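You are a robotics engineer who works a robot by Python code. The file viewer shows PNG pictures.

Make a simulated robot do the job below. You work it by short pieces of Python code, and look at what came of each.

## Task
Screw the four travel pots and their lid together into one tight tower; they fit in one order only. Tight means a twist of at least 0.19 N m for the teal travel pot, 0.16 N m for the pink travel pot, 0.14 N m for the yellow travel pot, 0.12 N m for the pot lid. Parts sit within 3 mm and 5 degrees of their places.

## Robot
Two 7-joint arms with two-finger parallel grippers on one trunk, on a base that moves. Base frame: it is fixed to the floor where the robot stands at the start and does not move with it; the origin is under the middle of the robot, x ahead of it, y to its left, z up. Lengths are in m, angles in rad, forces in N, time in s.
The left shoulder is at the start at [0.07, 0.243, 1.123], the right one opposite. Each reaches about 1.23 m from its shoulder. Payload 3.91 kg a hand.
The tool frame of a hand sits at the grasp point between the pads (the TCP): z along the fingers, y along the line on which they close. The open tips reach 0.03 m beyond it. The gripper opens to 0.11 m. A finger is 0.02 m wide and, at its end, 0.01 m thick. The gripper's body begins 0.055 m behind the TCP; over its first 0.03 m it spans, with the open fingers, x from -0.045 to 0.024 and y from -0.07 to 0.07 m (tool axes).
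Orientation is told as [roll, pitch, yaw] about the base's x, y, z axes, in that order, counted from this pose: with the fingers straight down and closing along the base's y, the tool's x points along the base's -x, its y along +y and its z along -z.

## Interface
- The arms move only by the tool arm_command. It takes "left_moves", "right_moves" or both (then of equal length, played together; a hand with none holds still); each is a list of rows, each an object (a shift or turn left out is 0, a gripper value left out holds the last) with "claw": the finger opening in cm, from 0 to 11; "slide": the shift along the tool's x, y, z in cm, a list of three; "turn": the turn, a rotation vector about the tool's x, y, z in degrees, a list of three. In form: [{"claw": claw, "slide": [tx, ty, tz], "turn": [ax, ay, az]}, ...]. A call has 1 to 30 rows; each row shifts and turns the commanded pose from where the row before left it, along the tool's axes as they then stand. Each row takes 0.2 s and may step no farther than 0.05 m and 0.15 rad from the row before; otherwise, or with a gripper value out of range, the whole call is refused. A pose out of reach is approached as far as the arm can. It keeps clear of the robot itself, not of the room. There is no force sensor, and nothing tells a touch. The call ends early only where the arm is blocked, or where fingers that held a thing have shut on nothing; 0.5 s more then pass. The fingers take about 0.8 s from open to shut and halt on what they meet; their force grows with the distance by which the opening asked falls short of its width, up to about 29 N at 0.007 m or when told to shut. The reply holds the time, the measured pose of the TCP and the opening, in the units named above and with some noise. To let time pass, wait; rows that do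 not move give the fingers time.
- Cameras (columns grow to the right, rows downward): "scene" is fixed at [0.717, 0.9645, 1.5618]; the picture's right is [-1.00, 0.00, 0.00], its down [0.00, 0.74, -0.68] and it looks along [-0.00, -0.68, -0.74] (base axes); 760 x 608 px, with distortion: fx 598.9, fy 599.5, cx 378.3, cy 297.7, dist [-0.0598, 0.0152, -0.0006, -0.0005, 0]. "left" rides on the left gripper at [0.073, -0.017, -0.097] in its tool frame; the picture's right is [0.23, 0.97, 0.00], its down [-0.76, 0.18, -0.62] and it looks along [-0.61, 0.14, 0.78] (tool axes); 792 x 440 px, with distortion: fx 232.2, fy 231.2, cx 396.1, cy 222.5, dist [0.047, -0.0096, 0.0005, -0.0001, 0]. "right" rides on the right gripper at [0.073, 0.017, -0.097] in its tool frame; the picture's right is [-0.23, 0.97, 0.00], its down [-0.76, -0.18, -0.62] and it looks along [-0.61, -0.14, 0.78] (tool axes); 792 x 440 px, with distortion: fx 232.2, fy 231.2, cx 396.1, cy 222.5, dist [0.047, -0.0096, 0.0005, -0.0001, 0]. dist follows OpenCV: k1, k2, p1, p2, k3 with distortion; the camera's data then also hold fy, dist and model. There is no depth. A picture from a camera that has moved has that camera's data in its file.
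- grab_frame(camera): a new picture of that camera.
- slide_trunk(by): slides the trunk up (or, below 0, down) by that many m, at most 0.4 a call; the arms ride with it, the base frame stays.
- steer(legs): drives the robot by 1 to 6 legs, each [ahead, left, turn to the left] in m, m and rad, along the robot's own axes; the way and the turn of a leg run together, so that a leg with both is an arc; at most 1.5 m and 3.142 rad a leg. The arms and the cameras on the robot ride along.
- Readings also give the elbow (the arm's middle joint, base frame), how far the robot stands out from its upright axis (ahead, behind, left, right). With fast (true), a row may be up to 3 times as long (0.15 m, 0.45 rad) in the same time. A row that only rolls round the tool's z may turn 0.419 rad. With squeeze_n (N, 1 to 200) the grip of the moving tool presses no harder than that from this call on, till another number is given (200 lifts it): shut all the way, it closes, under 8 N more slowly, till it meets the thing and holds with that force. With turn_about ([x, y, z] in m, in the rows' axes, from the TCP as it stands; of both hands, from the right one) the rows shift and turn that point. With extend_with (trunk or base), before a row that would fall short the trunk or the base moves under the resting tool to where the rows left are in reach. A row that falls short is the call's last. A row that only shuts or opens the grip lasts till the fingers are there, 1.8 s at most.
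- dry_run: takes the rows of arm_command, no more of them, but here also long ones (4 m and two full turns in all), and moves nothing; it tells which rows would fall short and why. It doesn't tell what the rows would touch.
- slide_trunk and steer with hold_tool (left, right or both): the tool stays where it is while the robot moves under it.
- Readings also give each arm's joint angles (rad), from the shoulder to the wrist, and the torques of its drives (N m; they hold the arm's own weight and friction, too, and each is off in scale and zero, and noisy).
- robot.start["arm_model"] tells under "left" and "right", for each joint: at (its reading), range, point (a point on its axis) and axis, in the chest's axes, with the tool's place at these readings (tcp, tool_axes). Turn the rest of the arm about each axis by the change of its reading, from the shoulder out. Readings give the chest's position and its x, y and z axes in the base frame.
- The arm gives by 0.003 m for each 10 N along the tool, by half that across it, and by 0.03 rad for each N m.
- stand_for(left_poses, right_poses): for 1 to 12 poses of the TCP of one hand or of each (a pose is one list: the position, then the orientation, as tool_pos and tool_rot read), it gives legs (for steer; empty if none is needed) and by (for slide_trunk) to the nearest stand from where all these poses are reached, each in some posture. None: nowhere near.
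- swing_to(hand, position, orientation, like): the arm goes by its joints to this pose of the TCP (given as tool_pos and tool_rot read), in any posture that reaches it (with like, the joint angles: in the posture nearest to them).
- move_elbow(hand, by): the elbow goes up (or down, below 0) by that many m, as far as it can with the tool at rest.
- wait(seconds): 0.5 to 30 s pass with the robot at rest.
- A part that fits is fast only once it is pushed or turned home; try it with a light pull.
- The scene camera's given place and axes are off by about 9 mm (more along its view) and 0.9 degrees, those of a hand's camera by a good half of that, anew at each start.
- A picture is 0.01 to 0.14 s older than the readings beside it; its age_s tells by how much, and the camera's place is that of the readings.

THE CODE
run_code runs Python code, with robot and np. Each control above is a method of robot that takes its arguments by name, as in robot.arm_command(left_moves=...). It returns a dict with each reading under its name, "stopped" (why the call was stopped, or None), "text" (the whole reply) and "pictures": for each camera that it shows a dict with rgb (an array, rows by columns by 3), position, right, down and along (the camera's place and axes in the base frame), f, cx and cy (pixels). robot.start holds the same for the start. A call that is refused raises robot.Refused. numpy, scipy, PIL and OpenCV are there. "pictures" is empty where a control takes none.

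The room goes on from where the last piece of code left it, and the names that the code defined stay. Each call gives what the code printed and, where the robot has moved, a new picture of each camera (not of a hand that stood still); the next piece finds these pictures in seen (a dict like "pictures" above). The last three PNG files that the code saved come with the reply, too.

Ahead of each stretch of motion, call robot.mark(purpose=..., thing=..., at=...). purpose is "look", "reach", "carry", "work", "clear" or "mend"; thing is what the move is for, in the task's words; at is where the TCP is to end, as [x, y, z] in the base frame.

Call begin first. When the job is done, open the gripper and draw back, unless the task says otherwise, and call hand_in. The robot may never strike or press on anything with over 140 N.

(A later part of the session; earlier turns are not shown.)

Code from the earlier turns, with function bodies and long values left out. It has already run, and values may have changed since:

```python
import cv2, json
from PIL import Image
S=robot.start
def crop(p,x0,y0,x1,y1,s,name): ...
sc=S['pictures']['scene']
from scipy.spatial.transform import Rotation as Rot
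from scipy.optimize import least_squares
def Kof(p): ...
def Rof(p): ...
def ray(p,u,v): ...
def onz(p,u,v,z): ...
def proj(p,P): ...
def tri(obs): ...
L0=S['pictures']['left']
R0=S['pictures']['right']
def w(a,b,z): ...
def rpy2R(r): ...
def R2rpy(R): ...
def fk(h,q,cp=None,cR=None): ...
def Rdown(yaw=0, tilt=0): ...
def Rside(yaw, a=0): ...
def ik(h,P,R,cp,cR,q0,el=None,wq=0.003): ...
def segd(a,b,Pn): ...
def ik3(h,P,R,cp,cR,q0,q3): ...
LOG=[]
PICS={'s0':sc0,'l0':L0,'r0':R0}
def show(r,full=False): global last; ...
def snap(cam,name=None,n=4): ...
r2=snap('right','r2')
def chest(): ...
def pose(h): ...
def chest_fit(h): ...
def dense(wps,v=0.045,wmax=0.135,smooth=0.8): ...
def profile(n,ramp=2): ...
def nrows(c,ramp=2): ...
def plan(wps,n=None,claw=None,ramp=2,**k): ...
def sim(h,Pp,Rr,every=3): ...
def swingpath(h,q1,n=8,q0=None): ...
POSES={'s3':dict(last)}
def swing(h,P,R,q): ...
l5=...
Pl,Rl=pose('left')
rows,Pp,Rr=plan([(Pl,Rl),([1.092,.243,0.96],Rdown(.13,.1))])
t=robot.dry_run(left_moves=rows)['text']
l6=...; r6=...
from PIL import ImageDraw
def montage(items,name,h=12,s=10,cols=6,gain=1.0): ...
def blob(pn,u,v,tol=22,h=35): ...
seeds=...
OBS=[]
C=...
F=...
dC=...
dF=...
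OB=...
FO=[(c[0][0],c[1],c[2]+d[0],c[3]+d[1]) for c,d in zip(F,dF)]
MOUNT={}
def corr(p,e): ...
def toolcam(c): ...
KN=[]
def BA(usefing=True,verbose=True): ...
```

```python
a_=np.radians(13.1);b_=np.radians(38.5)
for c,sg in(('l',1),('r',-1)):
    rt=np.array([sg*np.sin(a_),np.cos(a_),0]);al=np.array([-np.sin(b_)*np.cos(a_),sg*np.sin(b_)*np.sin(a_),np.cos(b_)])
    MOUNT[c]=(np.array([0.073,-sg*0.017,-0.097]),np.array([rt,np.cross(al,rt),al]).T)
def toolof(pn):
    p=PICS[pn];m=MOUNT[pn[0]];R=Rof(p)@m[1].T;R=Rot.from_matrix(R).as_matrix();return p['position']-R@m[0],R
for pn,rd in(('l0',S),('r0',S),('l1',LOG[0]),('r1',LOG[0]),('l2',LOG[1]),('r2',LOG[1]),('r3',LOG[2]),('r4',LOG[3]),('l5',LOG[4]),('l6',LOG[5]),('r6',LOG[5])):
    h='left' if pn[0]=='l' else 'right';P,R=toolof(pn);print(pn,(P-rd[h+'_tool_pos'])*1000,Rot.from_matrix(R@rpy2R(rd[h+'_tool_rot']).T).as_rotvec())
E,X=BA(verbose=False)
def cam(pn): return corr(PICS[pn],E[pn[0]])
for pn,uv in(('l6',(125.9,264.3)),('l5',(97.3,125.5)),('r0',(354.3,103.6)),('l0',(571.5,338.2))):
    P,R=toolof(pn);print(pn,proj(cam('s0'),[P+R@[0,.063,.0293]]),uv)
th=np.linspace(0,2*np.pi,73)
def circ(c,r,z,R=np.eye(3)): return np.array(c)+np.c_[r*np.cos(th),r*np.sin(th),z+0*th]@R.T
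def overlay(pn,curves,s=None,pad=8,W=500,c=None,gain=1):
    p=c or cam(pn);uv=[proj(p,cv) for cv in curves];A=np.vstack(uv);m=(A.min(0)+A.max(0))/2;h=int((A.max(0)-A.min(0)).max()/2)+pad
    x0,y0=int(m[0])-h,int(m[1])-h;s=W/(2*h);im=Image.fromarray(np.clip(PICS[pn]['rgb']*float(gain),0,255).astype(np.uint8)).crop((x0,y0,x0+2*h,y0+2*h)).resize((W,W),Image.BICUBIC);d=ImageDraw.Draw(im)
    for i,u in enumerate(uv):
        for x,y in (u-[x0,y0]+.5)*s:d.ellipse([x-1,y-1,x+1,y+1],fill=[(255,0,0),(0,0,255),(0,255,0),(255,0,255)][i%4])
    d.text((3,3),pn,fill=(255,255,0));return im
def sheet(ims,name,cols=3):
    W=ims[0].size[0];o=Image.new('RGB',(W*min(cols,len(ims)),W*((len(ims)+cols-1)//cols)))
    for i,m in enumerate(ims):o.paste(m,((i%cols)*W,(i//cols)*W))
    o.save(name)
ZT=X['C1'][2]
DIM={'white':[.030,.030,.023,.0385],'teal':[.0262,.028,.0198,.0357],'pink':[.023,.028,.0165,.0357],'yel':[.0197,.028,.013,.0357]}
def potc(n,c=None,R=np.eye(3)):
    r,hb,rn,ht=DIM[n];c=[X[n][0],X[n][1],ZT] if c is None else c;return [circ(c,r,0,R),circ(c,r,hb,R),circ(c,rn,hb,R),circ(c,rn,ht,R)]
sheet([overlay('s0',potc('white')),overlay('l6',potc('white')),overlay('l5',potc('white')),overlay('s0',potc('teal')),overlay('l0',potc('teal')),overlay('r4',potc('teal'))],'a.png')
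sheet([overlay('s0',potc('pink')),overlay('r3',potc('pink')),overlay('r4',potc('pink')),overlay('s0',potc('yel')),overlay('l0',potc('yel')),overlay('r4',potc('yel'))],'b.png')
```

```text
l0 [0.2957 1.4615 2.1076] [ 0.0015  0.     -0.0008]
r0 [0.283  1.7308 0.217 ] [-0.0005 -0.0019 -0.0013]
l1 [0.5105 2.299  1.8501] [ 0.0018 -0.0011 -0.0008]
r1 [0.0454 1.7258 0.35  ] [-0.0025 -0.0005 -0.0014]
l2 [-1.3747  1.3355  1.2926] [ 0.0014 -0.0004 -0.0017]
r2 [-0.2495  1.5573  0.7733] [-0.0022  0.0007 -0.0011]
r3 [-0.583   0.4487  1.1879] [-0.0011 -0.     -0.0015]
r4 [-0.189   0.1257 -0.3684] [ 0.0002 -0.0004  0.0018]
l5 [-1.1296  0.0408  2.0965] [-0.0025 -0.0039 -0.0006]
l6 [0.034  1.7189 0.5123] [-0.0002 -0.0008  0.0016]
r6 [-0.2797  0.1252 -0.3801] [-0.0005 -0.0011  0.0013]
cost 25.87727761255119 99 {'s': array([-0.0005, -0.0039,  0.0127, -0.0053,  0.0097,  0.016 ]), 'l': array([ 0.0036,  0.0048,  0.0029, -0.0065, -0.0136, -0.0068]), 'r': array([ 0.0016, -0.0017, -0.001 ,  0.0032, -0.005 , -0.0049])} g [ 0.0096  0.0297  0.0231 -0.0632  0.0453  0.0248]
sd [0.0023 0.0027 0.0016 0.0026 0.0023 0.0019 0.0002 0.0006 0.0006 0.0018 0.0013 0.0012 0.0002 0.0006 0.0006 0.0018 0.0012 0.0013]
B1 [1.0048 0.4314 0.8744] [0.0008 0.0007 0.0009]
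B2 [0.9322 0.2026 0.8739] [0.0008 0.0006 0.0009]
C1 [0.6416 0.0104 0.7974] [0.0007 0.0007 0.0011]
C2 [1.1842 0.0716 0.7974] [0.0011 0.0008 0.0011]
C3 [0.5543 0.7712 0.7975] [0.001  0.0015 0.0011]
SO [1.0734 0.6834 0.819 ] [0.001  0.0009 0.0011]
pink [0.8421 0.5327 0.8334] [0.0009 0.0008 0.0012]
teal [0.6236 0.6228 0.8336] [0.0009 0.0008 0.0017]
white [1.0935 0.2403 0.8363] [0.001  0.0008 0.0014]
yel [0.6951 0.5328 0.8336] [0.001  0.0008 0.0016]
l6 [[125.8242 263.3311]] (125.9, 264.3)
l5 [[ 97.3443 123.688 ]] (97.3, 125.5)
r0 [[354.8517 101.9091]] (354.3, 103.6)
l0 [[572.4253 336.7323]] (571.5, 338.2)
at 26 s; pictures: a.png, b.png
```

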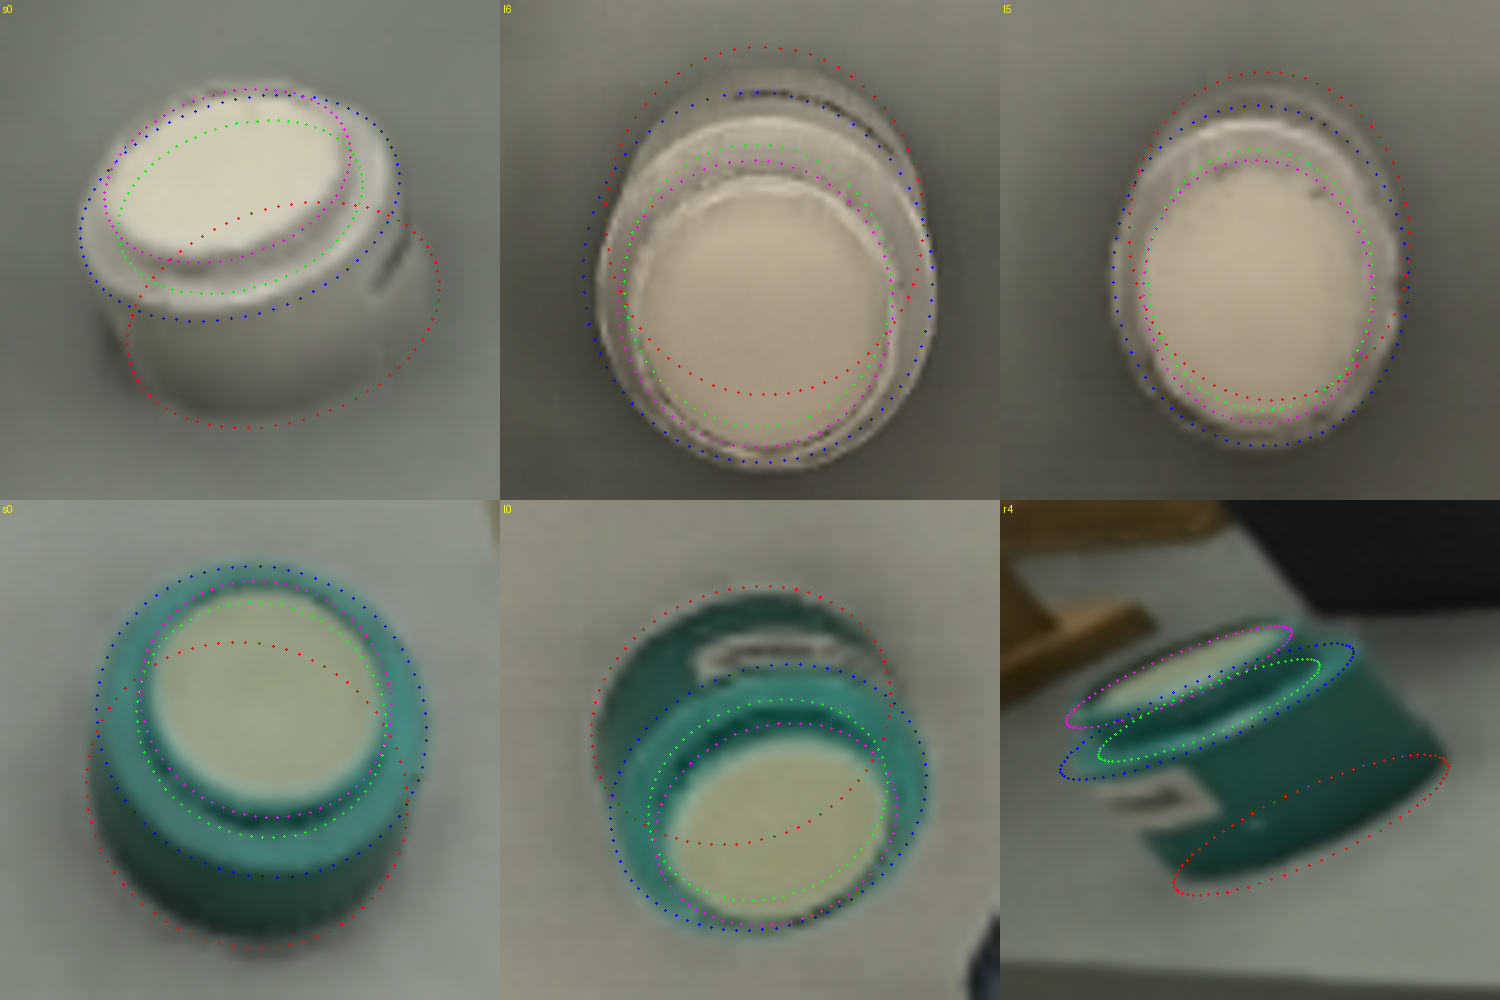

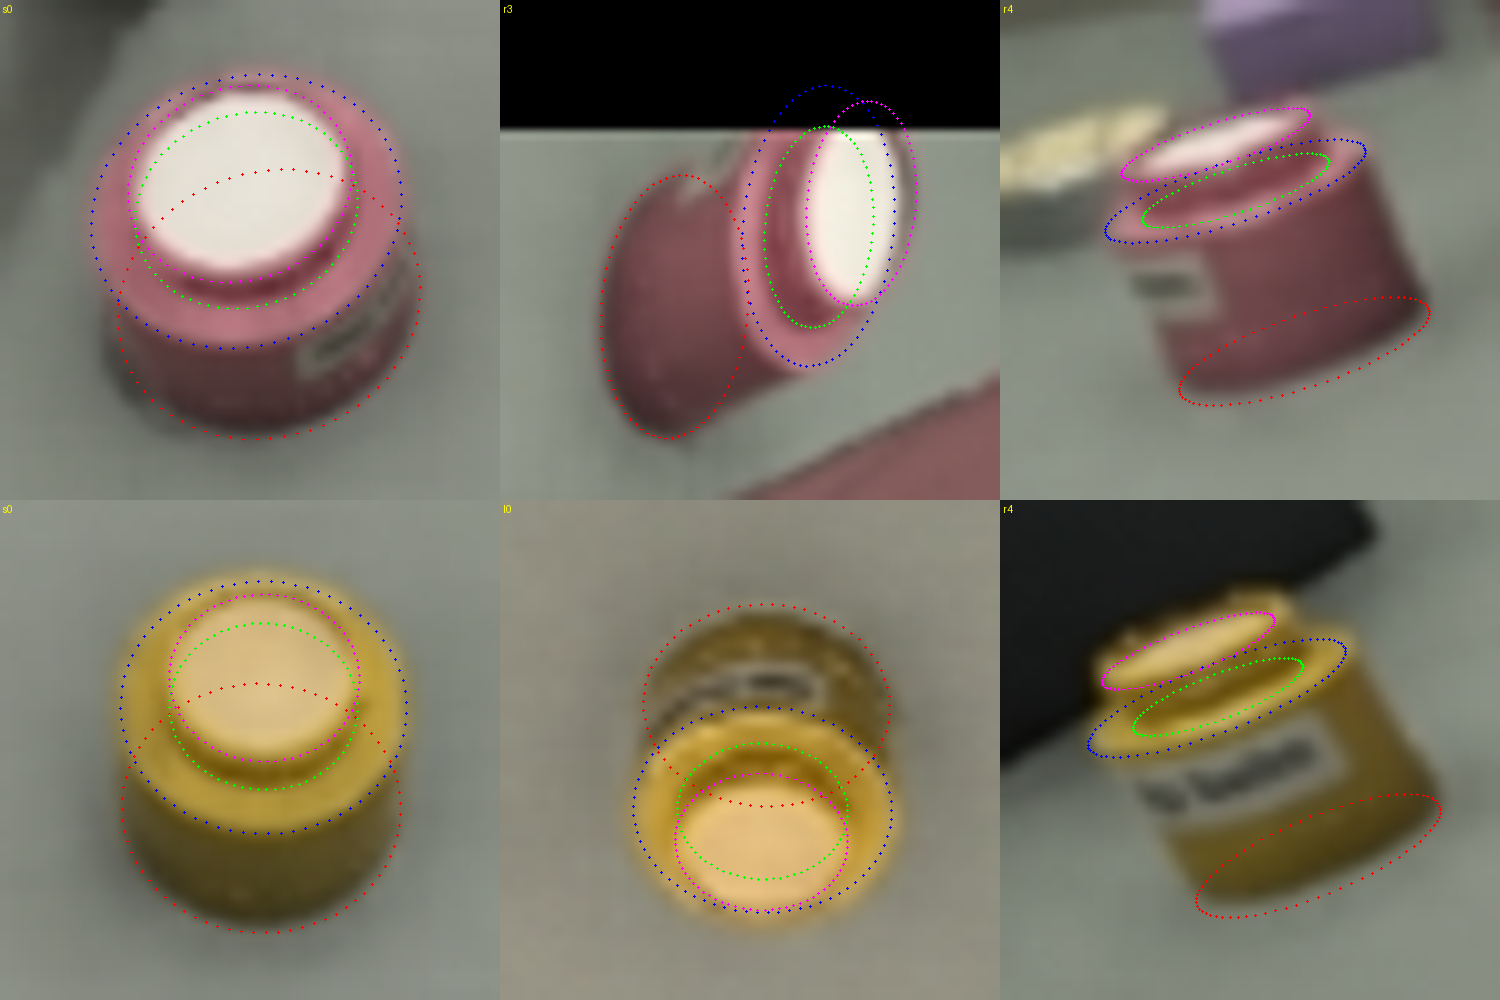

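```python
def go(h,wps,claw=None,dry=True,extra=[],**k):
    kw={a:k.pop(a) for a in('squeeze_n',) if a in k}
    rows,Pp,Rr=plan([pose(h)]+wps,claw=claw,**k);rows=rows+extra
    if dry:
        t=robot.dry_run(**{h+'_moves':rows})['text']
        if 'every' not in t: raise Exception(t)
    r=robot.arm_command(**{h+'_moves':rows},**kw);show(r);return r
def show(r,full=False):
    global last
    last=r;LOG.append({k:v for k,v in r.items() if k!='pictures'})
    print('t',r['time_s'],'stopped',r['stopped'],[(k,r[k]) for k in r if 'allow' in k or k not in S])
    for h in('left','right'):print(' ',h[0],r[h+'_tool_pos'],r[h+'_tool_rot'],r[h+'_grip_width'],'q',r[h+'_joint angles'],'tq',r[h+'_joint torques'],'el',r[h+'_elbow'])
def snaps(i,cs='slr'):
    for c in cs: snap({'s':'scene','l':'left','r':'right'}[c],c+str(i))
    POSES['s'+str(i)]=LOG[-1]
DIM['white']=[.029,.031,.0225,.0395]
go('left',[([1.0935,.2393,.835],Rdown(.13,.1))],claw=8.5,v=0.03)
snaps(7)
sheet([overlay('l7',potc('white',[1.0955,.2412,ZT]),W=700,gain=1.4),overlay('s7',potc('white',[1.0955,.2412,ZT]),W=700,pad=30)],'a.png');print(toolof('l7')[0])
```

```text
t 28.6 stopped None [("left joints allow a turn about the tool's z of", [4.014, -1.92])]
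  l [1.0947, 0.242, 0.8362] [-0.003, -0.098, 0.131] 0.0851 q [1.396, 0.347, -2.182, 1.18, 1.559, -0.829, 1.052] tq [52.91, -0.92, 13.23, -2.1, 0.05, -0.56, -0.16] el [0.78, 0.5077, 1.3425]
  r [0.5594, 0.2097, 0.8609] [-1.212, 1.57, 2.378] 0.1103 q [0.417, 0.469, -1.848, 1.922, -1.342, -1.33, -1.365] tq [15.5, 2.37, 3.64, 21.99, -1.27, -0.28, 0.07] el [0.467, -0.3496, 0.9937]
[1.0939 0.243  0.8375]
at 29 s; pictures: scene, left, a.png
```

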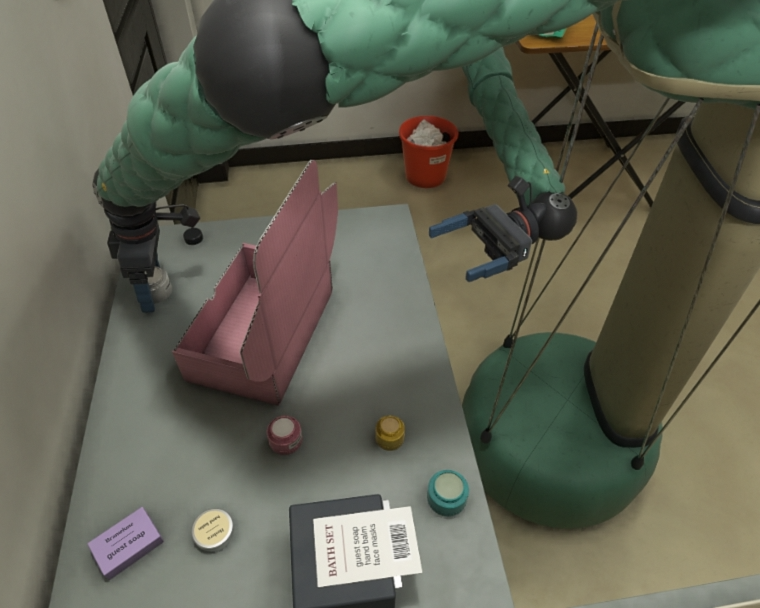

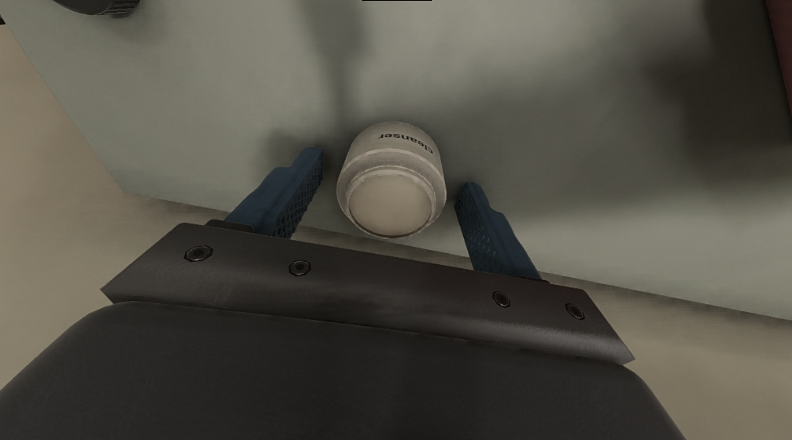

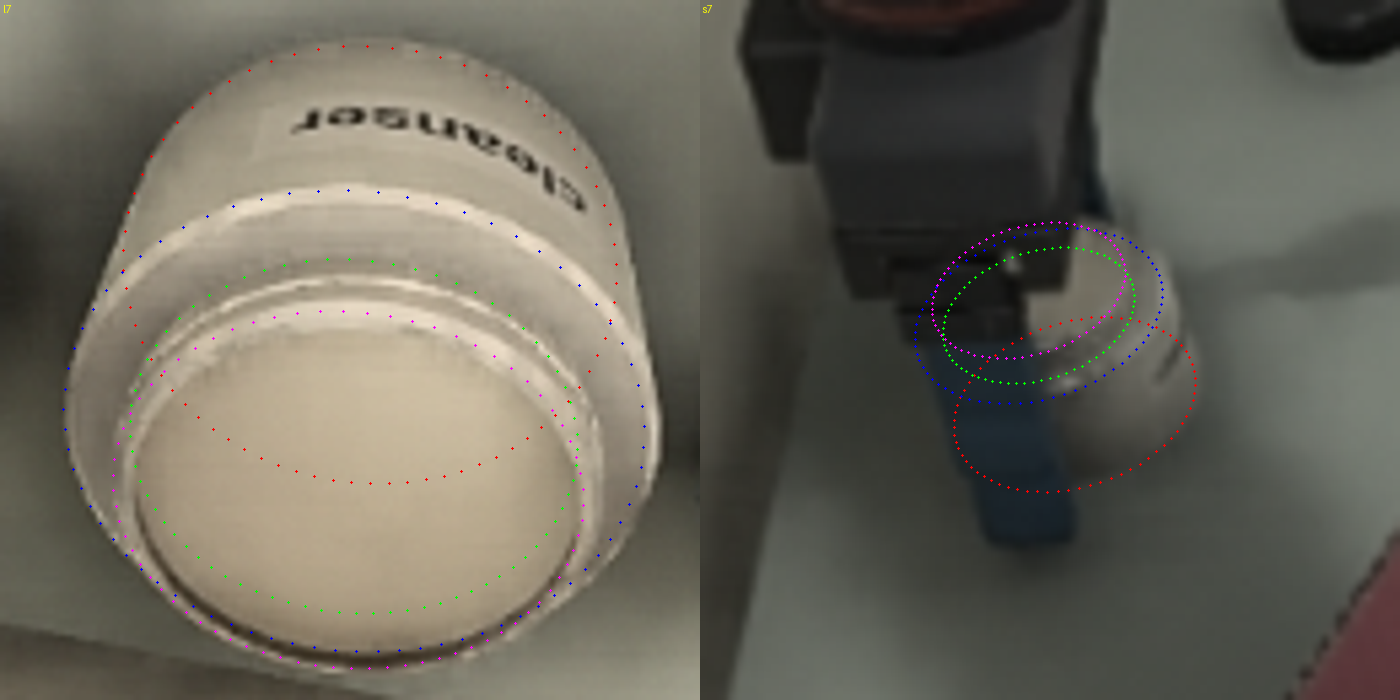

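```python
show(robot.arm_command(left_moves=[{'claw':0}],squeeze_n=20))
snaps(8,'l');Pg,Rg=pose('left')
TW=np.array([0.659,0.367]);Rc=Rdown(.13,.098)
wps=[([1.085,.243,.93],Rc),([1.02,.26,1.18],Rc),([0.745,.335,1.175],Rc),([0.665,.365,1.03],Rc),([0.658,.367,.865],Rc)]
rows,Pp,Rr=plan([pose('left')]+wps);print(len(rows));sim('left',Pp,Rr,2);t=robot.dry_run(left_moves=rows)['text'];print(t)
if 'every' in t and 0.052<last['left_grip_width']<0.063:
    robot.mark(purpose='carry',thing='white travel pot',at=[0.658,0.367,0.836])
    show(robot.arm_command(left_moves=rows));snaps(9)
```

```text
t 30.0 stopped None [("left joints allow a turn about the tool's z of", [4.014, -1.92])]
  l [1.0955, 0.24, 0.8363] [0.005, -0.097, 0.131] 0.057 q [1.395, 0.344, -2.18, 1.175, 1.56, -0.84, 1.051] tq [53.58, -0.34, 12.51, -2.31, 0.04, -0.36, -0.07] el [0.7786, 0.5054, 1.3449]
  r [0.5598, 0.2095, 0.8604] [-1.181, 1.57, 2.409] 0.1103 q [0.417, 0.469, -1.848, 1.922, -1.342, -1.33, -1.365] tq [15.5, 1.62, 3.96, 22.33, -1.29, -0.33, 0.16] el [0.467, -0.3496, 0.9937]
24
0 [1.096 0.24  0.836] [ 1.39  0.34 -2.18  1.17  1.57 -0.84  1.04] 0.0 el [0.79 0.5  1.34] clr 0.123
2 [1.09  0.241 0.88 ] [ 1.46  0.38 -2.18  1.26  1.56 -0.87  1.08] 0.0 el [0.79 0.52 1.37] clr 0.149
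4 [1.075 0.246 0.967] [ 1.58  0.45 -2.17  1.43  1.57 -0.93  1.13] 0.0 el [0.78 0.56 1.43] clr 0.198
6 [1.053 0.251 1.052] [ 1.69  0.52 -2.16  1.57  1.59 -1.    1.17] 0.0 el [0.76 0.59 1.49] clr 0.239
8 [1.03  0.257 1.136] [ 1.81  0.58 -2.14  1.69  1.63 -1.08  1.19] 0.0 el [0.74 0.62 1.54] clr 0.222
10 [0.976 0.272 1.177] [ 1.89  0.66 -2.14  1.85  1.62 -1.11  1.26] 0.0 el [0.71 0.66 1.57] clr 0.173
12 [0.892 0.295 1.178] [ 1.93  0.77 -2.18  2.06  1.54 -1.12  1.37] 0.0 el [0.67 0.7  1.57] clr 0.093
14 [0.807 0.318 1.176] [ 1.97  0.87 -2.22  2.25  1.45 -1.13  1.47] 0.0 el [0.63 0.74 1.57] clr 0.048
16 [0.736 0.339 1.15 ] [ 1.95  0.96 -2.28  2.4   1.32 -1.14  1.57] 0.0 el [0.6  0.77 1.55] clr 0.085
18 [0.692 0.355 1.078] [ 1.83  0.99 -2.36  2.43  1.1  -1.1   1.65] 0.0 el [0.6  0.79 1.51] clr 0.129
20 [0.665 0.365 0.997] [ 1.67  0.97 -2.4   2.4   0.9  -1.05  1.74] 0.0 el [0.61 0.78 1.46] clr 0.158
22 [0.66  0.366 0.909] [ 1.51  0.92 -2.41  2.28  0.75 -0.99  1.8 ] 0.0 el [0.63 0.76 1.4 ] clr 0.163
24 [0.658 0.367 0.865] [ 1.43  0.88 -2.41  2.21  0.69 -0.95  1.83] 0.0 el [0.64 0.75 1.37] clr 0.165
every row is in reach
t 32.3 stopped stopped in row 7 (left hand): the held thing left the tool; the commanded pose is now the measured one [("left joints allow a turn about the tool's z of", [4.189, -1.92]), ('stopped in row 7 (left hand)', 'the held thing left the tool; the commanded pose is now the measured one')]
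  l [1.0422, 0.2546, 1.0866] [-0.003, -0.095, 0.129] 0.0228 q [1.752, 0.541, -2.171, 1.637, 1.602, -1.016, 1.194] tq [49.94, -5.04, 15.95, -2.71, 0.0, -0.48, 0.01] el [0.7483, 0.6017, 1.5228]
  r [0.5584, 0.2098, 0.8598] [-1.094, 1.569, 2.494] 0.1103 q [0.417, 0.471, -1.848, 1.923, -1.342, -1.33, -1.367] tq [16.21, 1.21, 3.47, 21.28, -1.35, -0.26, 0.25] el [0.467, -0.3496, 0.9937]
at 33 s; pictures: scene, right, left
```

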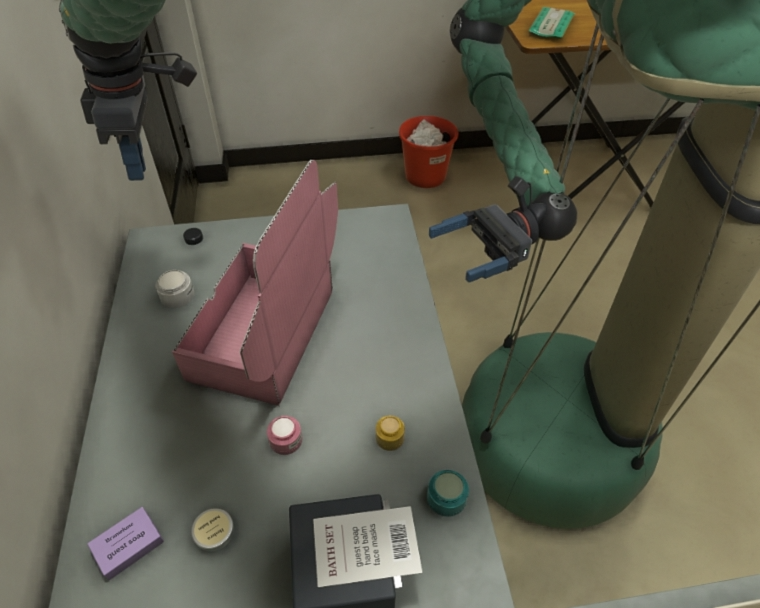

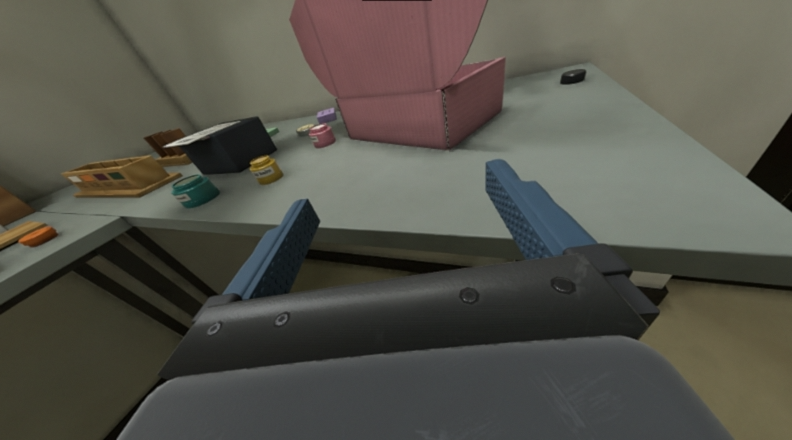

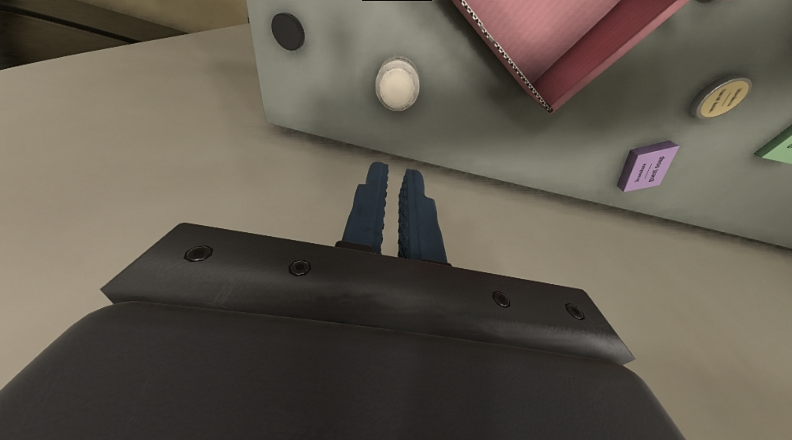

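```python
print(last['text'])
sheet([overlay('l7',potc('white',[1.0955,.2412,ZT]),W=700,gain=1.5,pad=50),overlay('l8',potc('white',[1.0955,.2412,ZT]),W=700,gain=1.5,pad=50)],'a.png')
b=blob('s9',172,279.5,9);print(b,onz(cam('s9'),b[0],b[1],.8363),onz(cam('l9'),397.5,87,.8363))
Wc=onz(cam('l9'),397.5,87,.8363);Wc[2]=ZT
sheet([overlay('l9',potc('white',Wc),W=700,gain=1.2,pad=20),overlay('s9',potc('white',Wc),W=700,pad=20)],'b.png')
```

```text
time_s: 32.3
left_tool_pos: [1.0422, 0.2546, 1.0866]
left_tool_rot: [-0.003, -0.095, 0.129]
left_grip_width: 0.0228
left_joint angles: [1.752, 0.541, -2.171, 1.637, 1.602, -1.016, 1.194]
left_joint torques: [49.94, -5.04, 15.95, -2.71, 0.0, -0.48, 0.01]
left_elbow: [0.7483, 0.6017, 1.5228]
right_tool_pos: [0.5584, 0.2098, 0.8598]
right_tool_rot: [-1.094, 1.569, 2.494]
right_grip_width: 0.1103
right_joint angles: [0.417, 0.471, -1.848, 1.923, -1.342, -1.33, -1.367]
right_joint torques: [16.21, 1.21, 3.47, 21.28, -1.35, -0.26, 0.25]
right_elbow: [0.467, -0.3496, 0.9937]
left joints allow a turn about the tool's z of: [4.189, -1.92]
trunk travel left (down, up): [-0.9, 0.04]
robot x, y, heading: [0.2056, 0.1077, -0.0]
stands out: [0.882, 0.27, 0.595, 0.539]
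chest position: [0.2147, 0.1086, 1.4544]
chest axes: [[1.0, 0.0015, -0.0079], [-0.0015, 1.0, -0.0009], [0.0079, 0.0009, 1.0]]
stopped in row 7 (left hand): the held thing left the tool; the commanded pose is now the measured one
(176.86700057983398, 279.8883934020996, 18.196483612060547, 24.04073143005371) [1.0435 0.251  0.8363] [1.0511 0.2534 0.8363]
at 33 s; pictures: a.png, b.png
```

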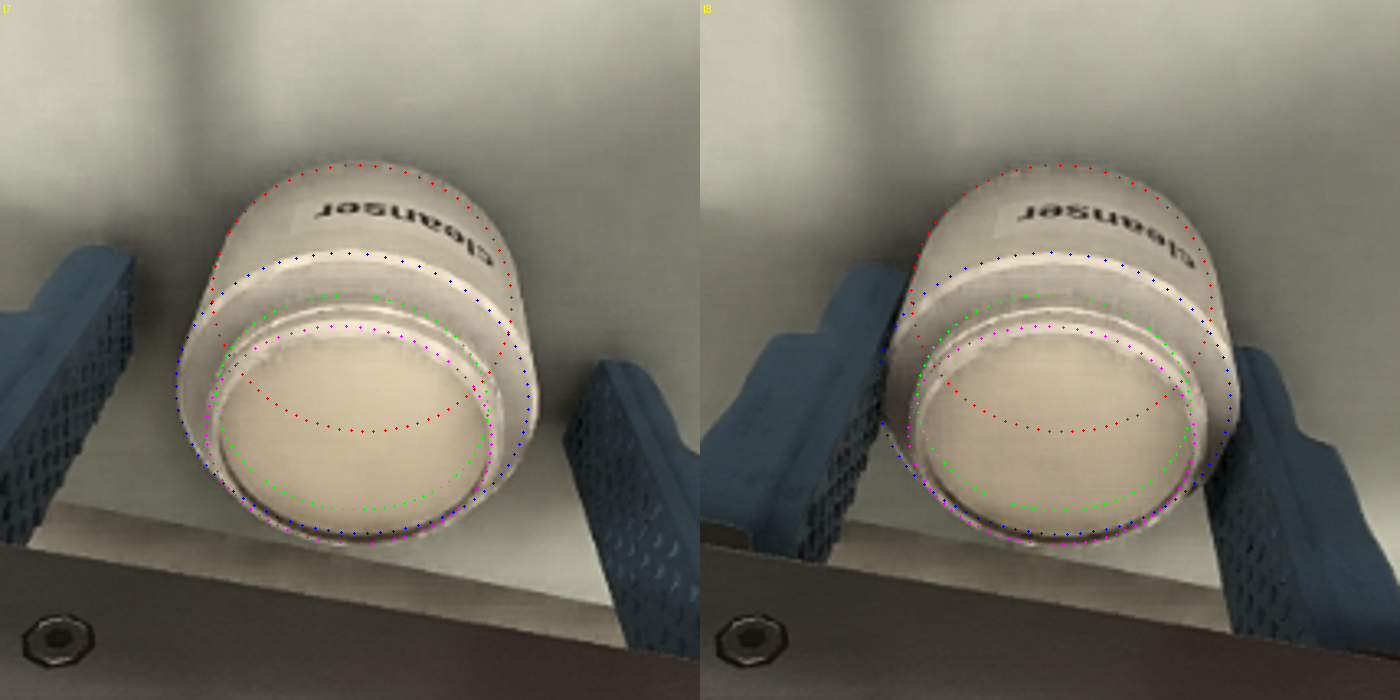

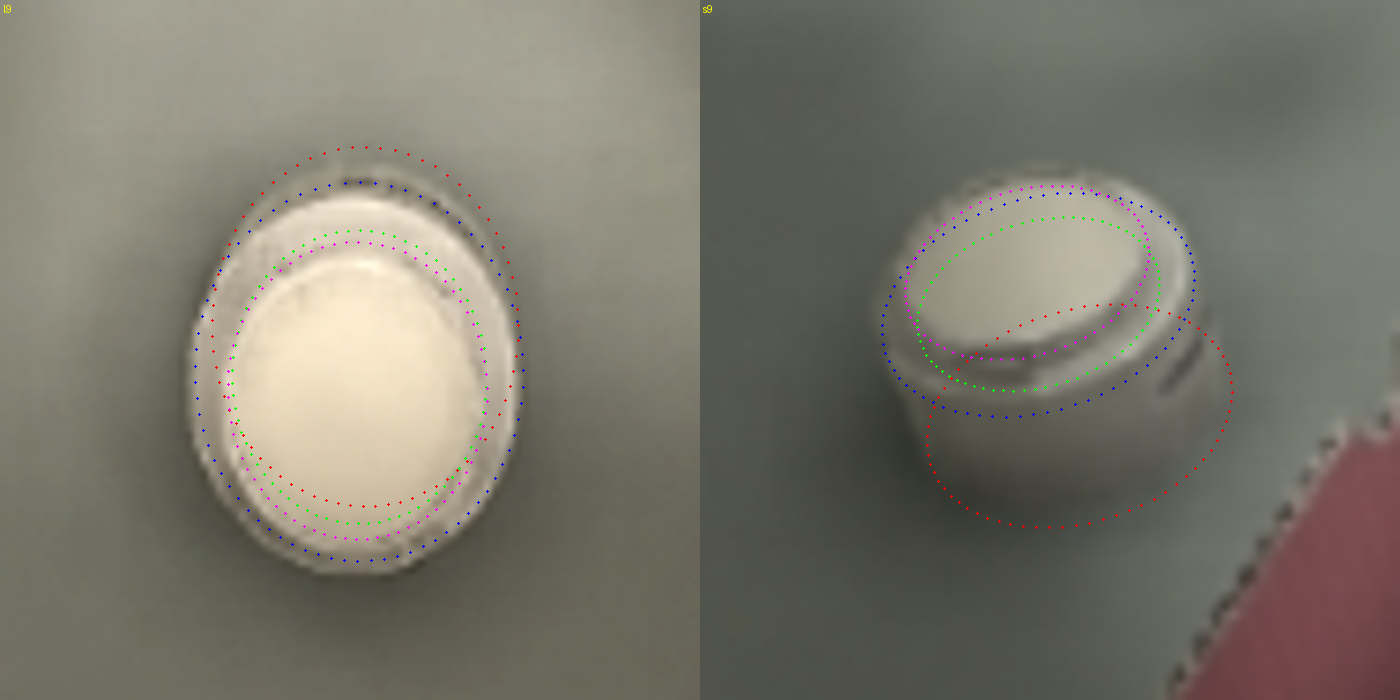

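```python
pts_={'topnear':[('s0',257,246),('l1',347.5,240.3),('r1',728,96)],'flapnear':[('s0',241,351),('l1',379.5,228.3),('l2',351,154),('r1',714,89)],
'topfar':[('s0',311,160),('l2',183,90),('r1',601,87)],'flapfar':[('s0',335.5,182.5),('l2',170,58),('r1',524,76)],'hingenear':[('s0',274,372),('l1',366,197),('r4',337,96)],'hingefar':[('s0',330,261),('r4',443,89)]}
BX={}
for n,o in pts_.items():
    BX[n],e=tri([(cam(a),u,v) for a,u,v in o]);print(n,BX[n],np.round(e,4))
lidpts=np.array([(BX['hingefar']*(1-t)+BX['hingenear']*t)*(1-s)+(BX['topfar']*(1-t)+BX['topnear']*t)*s for t in np.linspace(-.03,1.03,14) for s in np.linspace(0,1,12)]+[BX[k]-[0,0,dz] for k in('flapnear','flapfar') for dz in np.linspace(0,.09,8)])
Wc=np.array([1.0535,.2525,ZT])
rows,Pp,Rr=plan([pose('left'),([1.0535,.2515,.90],Rdown(.13)),([1.0535,.2512,.833],Rdown(.13))]);sim('left',Pp,Rr,2)
```

```text
topnear [0.8476 0.4478 1.0894] [0.0011 0.0016 0.0012]
flapnear [0.8716 0.5272 0.993 ] [0.0034 0.0012 0.0051 0.0027]
topfar [0.7923 0.2718 1.0823] [0.0035 0.0049 0.0015]
flapfar [0.77   0.1997 0.9912] [0.001  0.0011 0.0013]
hingenear [0.8532 0.471  0.8771] [0.0005 0.0013 0.0014]
hingefar [0.7836 0.2519 0.8752] [0.0005 0.0005]
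0 [1.042 0.255 1.087] [ 1.75  0.54 -2.17  1.63  1.61 -1.02  1.19] 0.0 el [0.76 0.6  1.51] clr 0.243
2 [1.045 0.254 1.044] [ 1.69  0.52 -2.18  1.58  1.61 -0.99  1.17] 0.0 el [0.77 0.59 1.49] clr 0.243
4 [1.05  0.253 0.96 ] [ 1.58  0.47 -2.19  1.47  1.62 -0.95  1.11] 0.0 el [0.78 0.57 1.43] clr 0.204
6 [1.053 0.251 0.875] [ 1.46  0.42 -2.19  1.33  1.63 -0.9   1.05] 0.0 el [0.78 0.54 1.37] clr 0.153
8 [1.054 0.251 0.833] [ 1.4   0.39 -2.19  1.26  1.63 -0.87  1.03] 0.0 el [0.78 0.53 1.34] clr 0.128
at 33 s; pictures: none, as the robot has not moved
```

```python
robot.mark(purpose='mend',thing='white travel pot',at=[1.0535,0.2512,0.833])
go('left',[([1.0535,.2515,.90],Rdown(.13)),([1.0535,.2508,.833],Rdown(.13))],claw=8.5,v=0.035,squeeze_n=200)
snaps(10,'ls');DIM['white']=[.0297,.031,.023,.0395]
sheet([overlay('l10',potc('white',Wc),W=800,gain=1.4,pad=50)],'a.png');print(toolof('l10')[0])
```

```text
t 35.3 stopped None [("left joints allow a turn about the tool's z of", [4.014, -2.094])]
  l [1.0531, 0.251, 0.8315] [0.003, 0.001, 0.127] 0.0852 q [1.403, 0.386, -2.192, 1.253, 1.623, -0.869, 1.028] tq [52.69, -1.9, 12.73, -1.15, 0.13, -0.48, 0.08] el [0.7747, 0.5262, 1.3472]
  r [0.5605, 0.2093, 0.8609] [-1.222, 1.569, 2.366] 0.1103 q [0.417, 0.469, -1.848, 1.922, -1.342, -1.33, -1.365] tq [14.92, 0.49, 3.53, 21.83, -1.37, -0.27, 0.05] el [0.467, -0.3496, 0.9937]
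[1.0527 0.2536 0.8328]
at 35 s; pictures: scene, right, left, a.png
```

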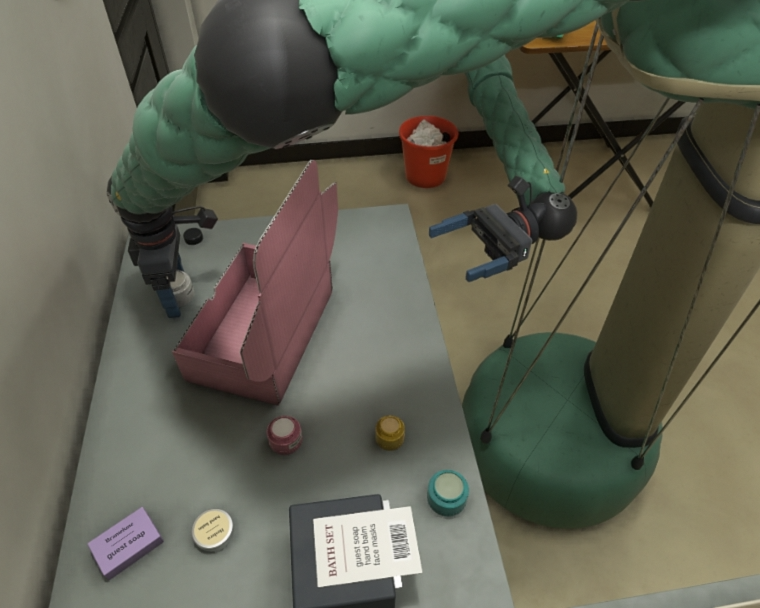

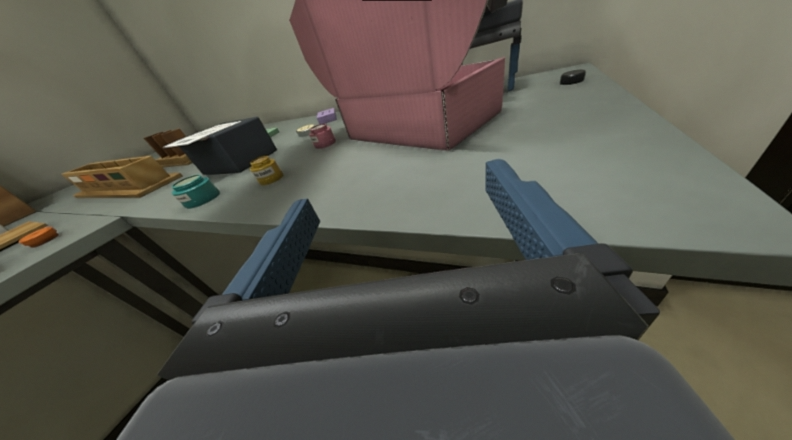

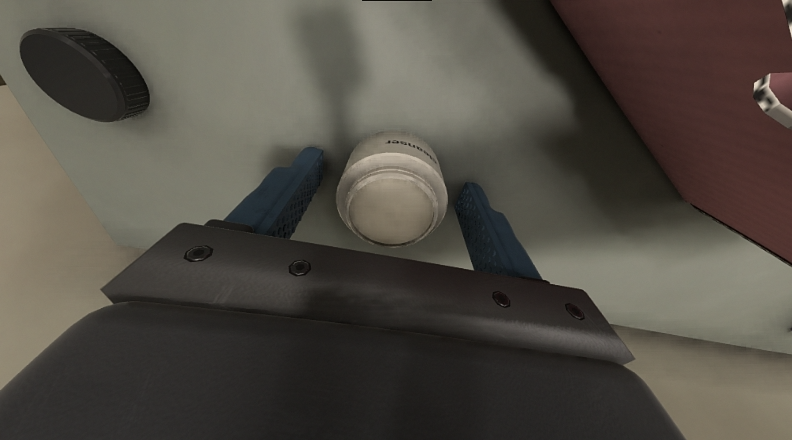

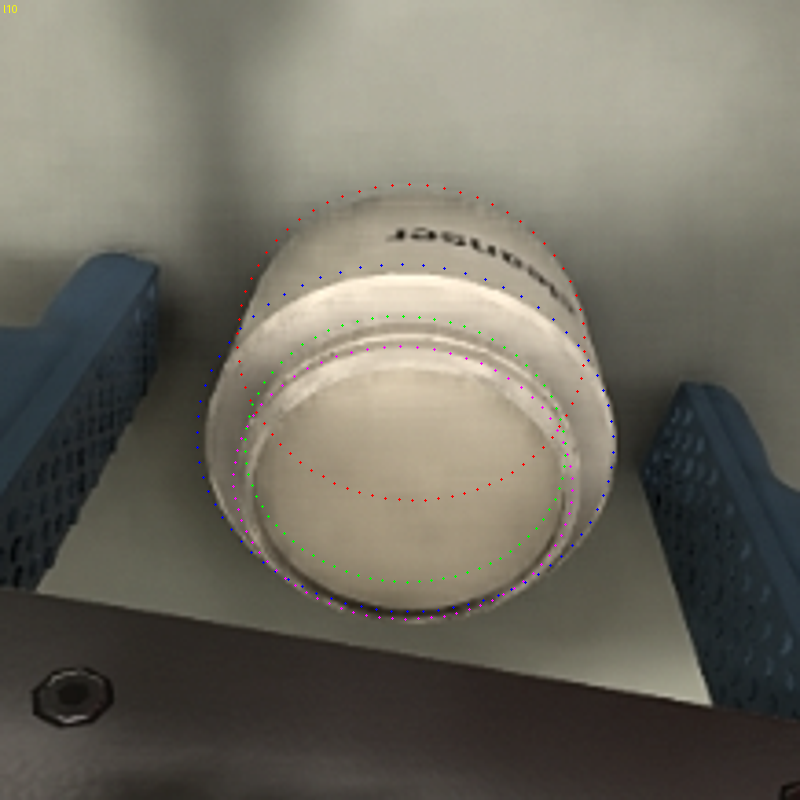

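```python
show(robot.arm_command(left_moves=[{'claw':0}]))
snaps(11,'l');Pg,Rg=pose('left')
robot.mark(purpose='carry',thing='white travel pot',at=[0.658,0.367,0.832])
go('left',[(Pg+[-0.002,0,0.04],Rg)],claw=0,v=0.02)
snaps(12,'l')
def pair(a,b,box,s=5,name='a.png',gain=1.3):
    ims=[Image.fromarray(np.clip(PICS[k]['rgb']*float(gain),0,255).astype(np.uint8)).crop(box).resize(((box[2]-box[0])*s,(box[3]-box[1])*s),Image.BICUBIC) for k in(a,b)]
    o=Image.new('RGB',(ims[0].size[0]*2,ims[0].size[1]));o.paste(ims[0],(0,0));o.paste(ims[1],(ims[0].size[0],0));o.save(name)
pair('l11','l12',(320,115,470,265))
```

```text
t 36.3 stopped None [("left joints allow a turn about the tool's z of", [4.014, -2.094])]
  l [1.0531, 0.251, 0.8323] [-0.002, 0.0, 0.128] 0.057 q [1.4, 0.387, -2.189, 1.251, 1.623, -0.869, 1.025] tq [52.97, -0.99, 12.11, -1.14, 0.14, -0.58, -0.01] el [0.775, 0.5282, 1.3471]
  r [0.5605, 0.2094, 0.8609] [-1.15, 1.571, 2.438] 0.1103 q [0.417, 0.469, -1.848, 1.922, -1.342, -1.33, -1.365] tq [15.95, 1.38, 3.85, 22.17, -1.17, -0.2, 0.08] el [0.467, -0.3496, 0.9937]
t 37.7 stopped None [("left joints allow a turn about the tool's z of", [4.014, -1.92])]
  l [1.0529, 0.2517, 0.8733] [-0.002, 0.0, 0.128] 0.057 q [1.459, 0.415, -2.189, 1.326, 1.625, -0.897, 1.054] tq [52.66, -1.14, 13.37, -1.63, 0.22, -0.58, -0.06] el [0.7745, 0.5423, 1.3772]
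  r [0.5605, 0.2094, 0.8609] [-1.111, 1.569, 2.478] 0.1103 q [0.417, 0.471, -1.848, 1.923, -1.342, -1.33, -1.367] tq [16.16, 1.64, 3.36, 21.2, -1.41, -0.36, -0.03] el [0.467, -0.3496, 0.9937]
at 38 s; pictures: scene, right, left, a.png
```

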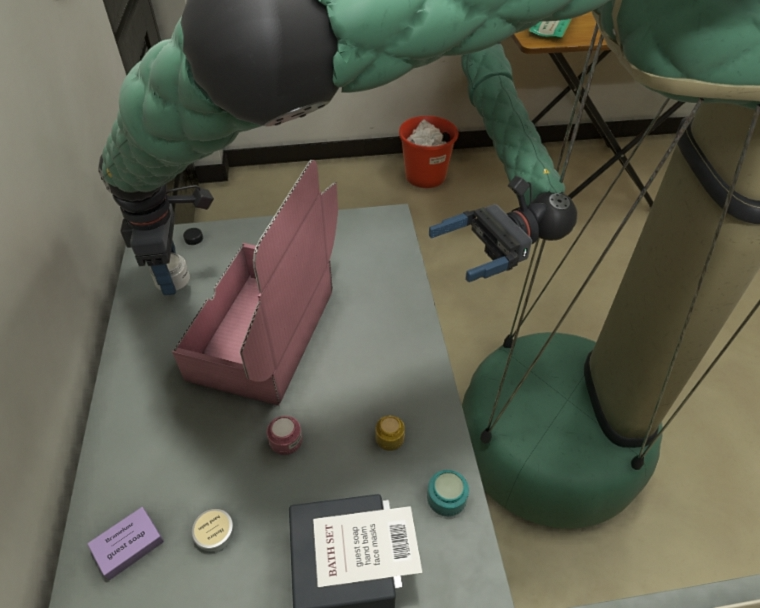

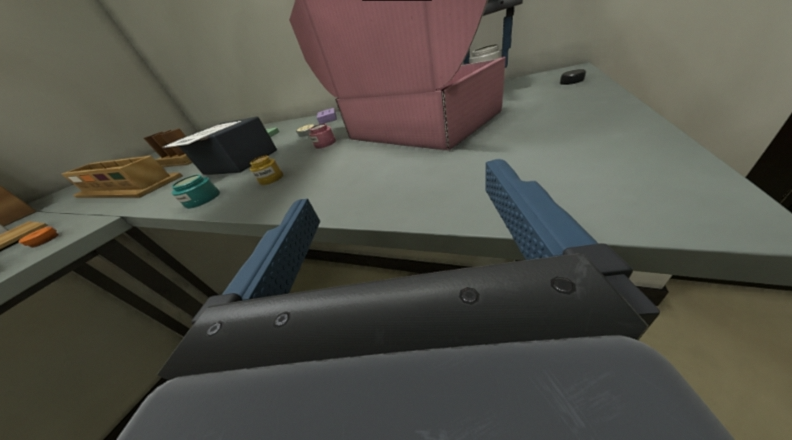

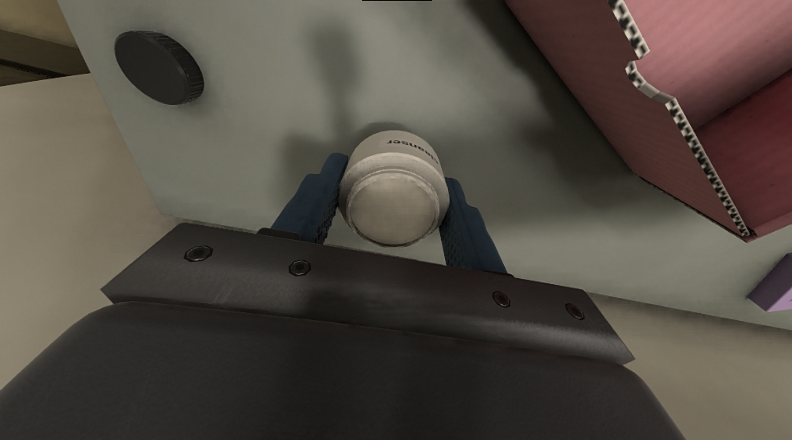

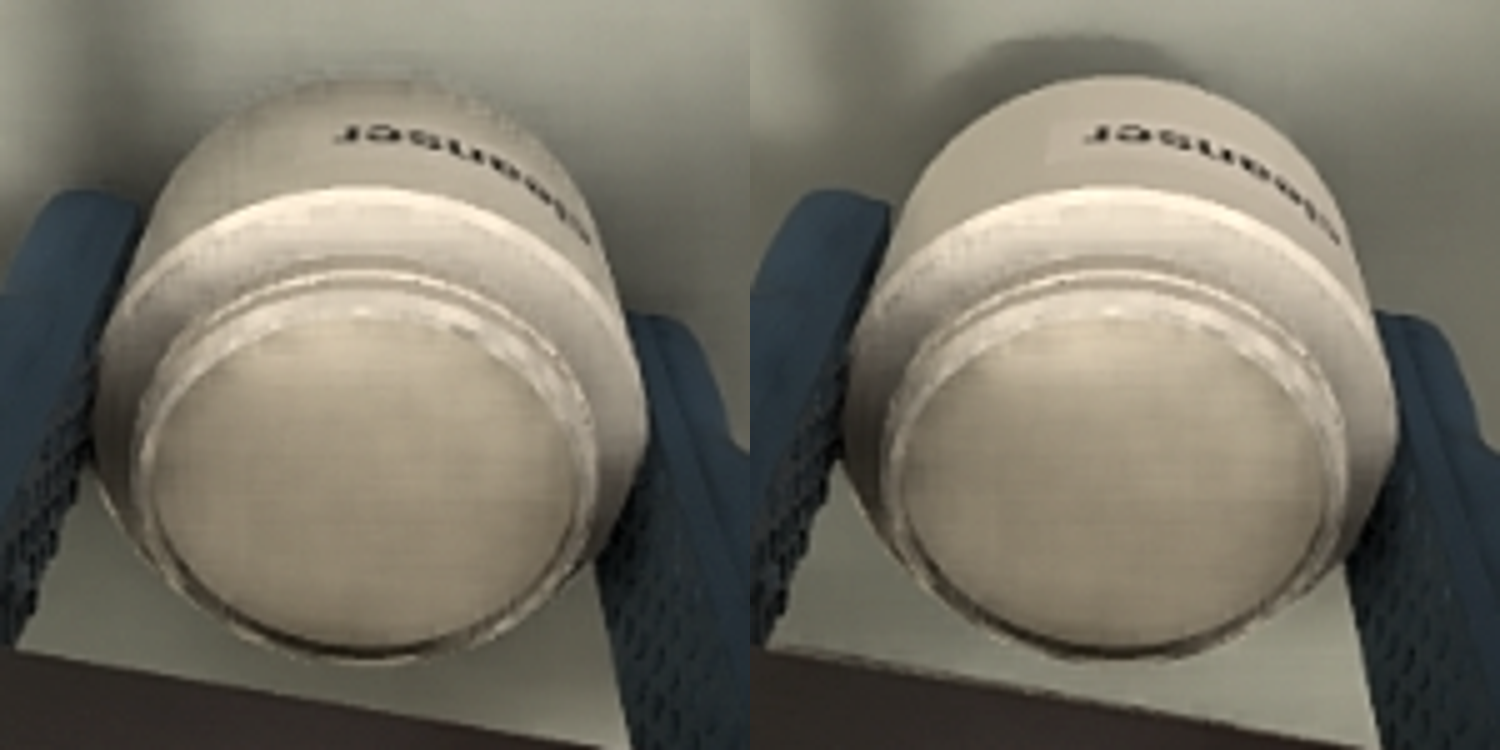

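```python
Rc=Rdown(.128)
wps=[([1.045,.28,.95],Rc),([1.01,.56,.96],Rc),([.95,.66,.96],Rc),([.80,.66,.96],Rc),([.665,.40,.93],Rc),([0.658,.367,.855],Rc)]
rows,Pp,Rr=plan([pose('left')]+wps,claw=0,v=0.042);print(len(rows));sim('left',Pp,Rr,2);t=robot.dry_run(left_moves=rows)['text'];print(t)
HB=np.array([[x,y,z] for x in(-.024,.024) for y in(-.055,-.025,0,.025,.055) for z in(-.06,-.12)]+[[-.045,y,z] for y in(-.025,.025) for z in(-.08,-.125)]+[[x,y,z] for x in(.065,.105) for y in(-.045,.005) for z in(-.085,-.125)]+[[0,y,.03] for y in(-.04,0,.04)])
def handclr(Pp,Rr): return [round(float(np.min(np.linalg.norm((P+HB@R.T)[:,None]-lidpts[None],axis=2))),3) for P,R in zip(Pp,Rr)]
hc=handclr(Pp,Rr);print(hc)
if 'every' in t and min(hc)>0.035:
    show(robot.arm_command(left_moves=rows));snaps(13)
```

```text
26
0 [1.053 0.252 0.873] [ 1.46  0.42 -2.18  1.32  1.64 -0.9   1.04] 0.0 el [0.78 0.54 1.37] clr 0.151
2 [1.049 0.267 0.911] [ 1.51  0.46 -2.19  1.39  1.64 -0.93  1.05] 0.0 el [0.78 0.57 1.4 ] clr 0.169
4 [1.04  0.324 0.95 ] [ 1.57  0.57 -2.2   1.48  1.64 -0.95  1.02] 0.0 el [0.75 0.62 1.43] clr 0.177
6 [1.029 0.407 0.955] [ 1.59  0.69 -2.22  1.51  1.64 -0.94  0.92] 0.0 el [0.72 0.67 1.44] clr 0.164
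8 [1.019 0.49  0.957] [ 1.61  0.79 -2.23  1.51  1.65 -0.94  0.81] 0.0 el [0.68 0.72 1.44] clr 0.152
10 [1.   0.57 0.96] [ 1.62  0.9  -2.25  1.51  1.65 -0.93  0.7 ] 0.0 el [0.64 0.76 1.44] clr 0.136
12 [0.957 0.638 0.96 ] [ 1.64  1.03 -2.27  1.56  1.63 -0.93  0.63] 0.0 el [0.59 0.8  1.45] clr 0.14
14 [0.885 0.66  0.96 ] [ 1.68  1.16 -2.31  1.71  1.53 -0.93  0.67] 0.0 el [0.53 0.83 1.45] clr 0.133
16 [0.808 0.649 0.959] [ 1.7   1.27 -2.35  1.88  1.39 -0.94  0.77] 0.0 el [0.47 0.86 1.45] clr 0.137
18 [0.762 0.587 0.952] [ 1.68  1.27 -2.36  2.02  1.26 -0.94  0.97] 0.0 el [0.47 0.86 1.44] clr 0.125
20 [0.724 0.513 0.943] [ 1.62  1.2  -2.36  2.14  1.13 -0.95  1.2 ] 0.0 el [0.5  0.85 1.44] clr 0.137
22 [0.686 0.439 0.933] [ 1.54  1.1  -2.33  2.23  1.01 -0.98  1.43] 0.0 el [0.55 0.82 1.42] clr 0.151
24 [0.662 0.385 0.892] [ 1.42  0.98 -2.31  2.22  0.89 -0.99  1.61] 0.0 el [0.6  0.78 1.38] clr 0.156
26 [0.658 0.367 0.855] [ 1.35  0.92 -2.3   2.17  0.84 -0.97  1.67] 0.0 el [0.62 0.76 1.35] clr 0.155
every row is in reach
[0.158, 0.155, 0.149, 0.138, 0.123, 0.106, 0.089, 0.072, 0.068, 0.062, 0.062, 0.057, 0.075, 0.084, 0.08, 0.084, 0.081, 0.076, 0.081, 0.086, 0.087, 0.093, 0.1, 0.105, 0.105, 0.105, 0.104]
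t 43.3 stopped None [("left joints allow a turn about the tool's z of", [4.887, -1.571])]
  l [0.6556, 0.3653, 0.8539] [0.005, -0.001, 0.127] 0.057 q [1.225, 0.958, -2.147, 2.166, 0.827, -1.044, 1.609] tq [28.03, 6.73, 11.83, 9.74, 0.13, -0.63, -0.02] el [0.5854, 0.7759, 1.3206]
  r [0.5601, 0.2106, 0.8599] [-0.879, 1.57, 2.709] 0.1103 q [0.419, 0.471, -1.847, 1.922, -1.339, -1.328, -1.361] tq [16.9, 0.86, 3.97, 21.28, -1.2, -0.31, 0.11] el [0.4714, -0.3502, 0.996]
at 43 s; pictures: scene, right, left
```

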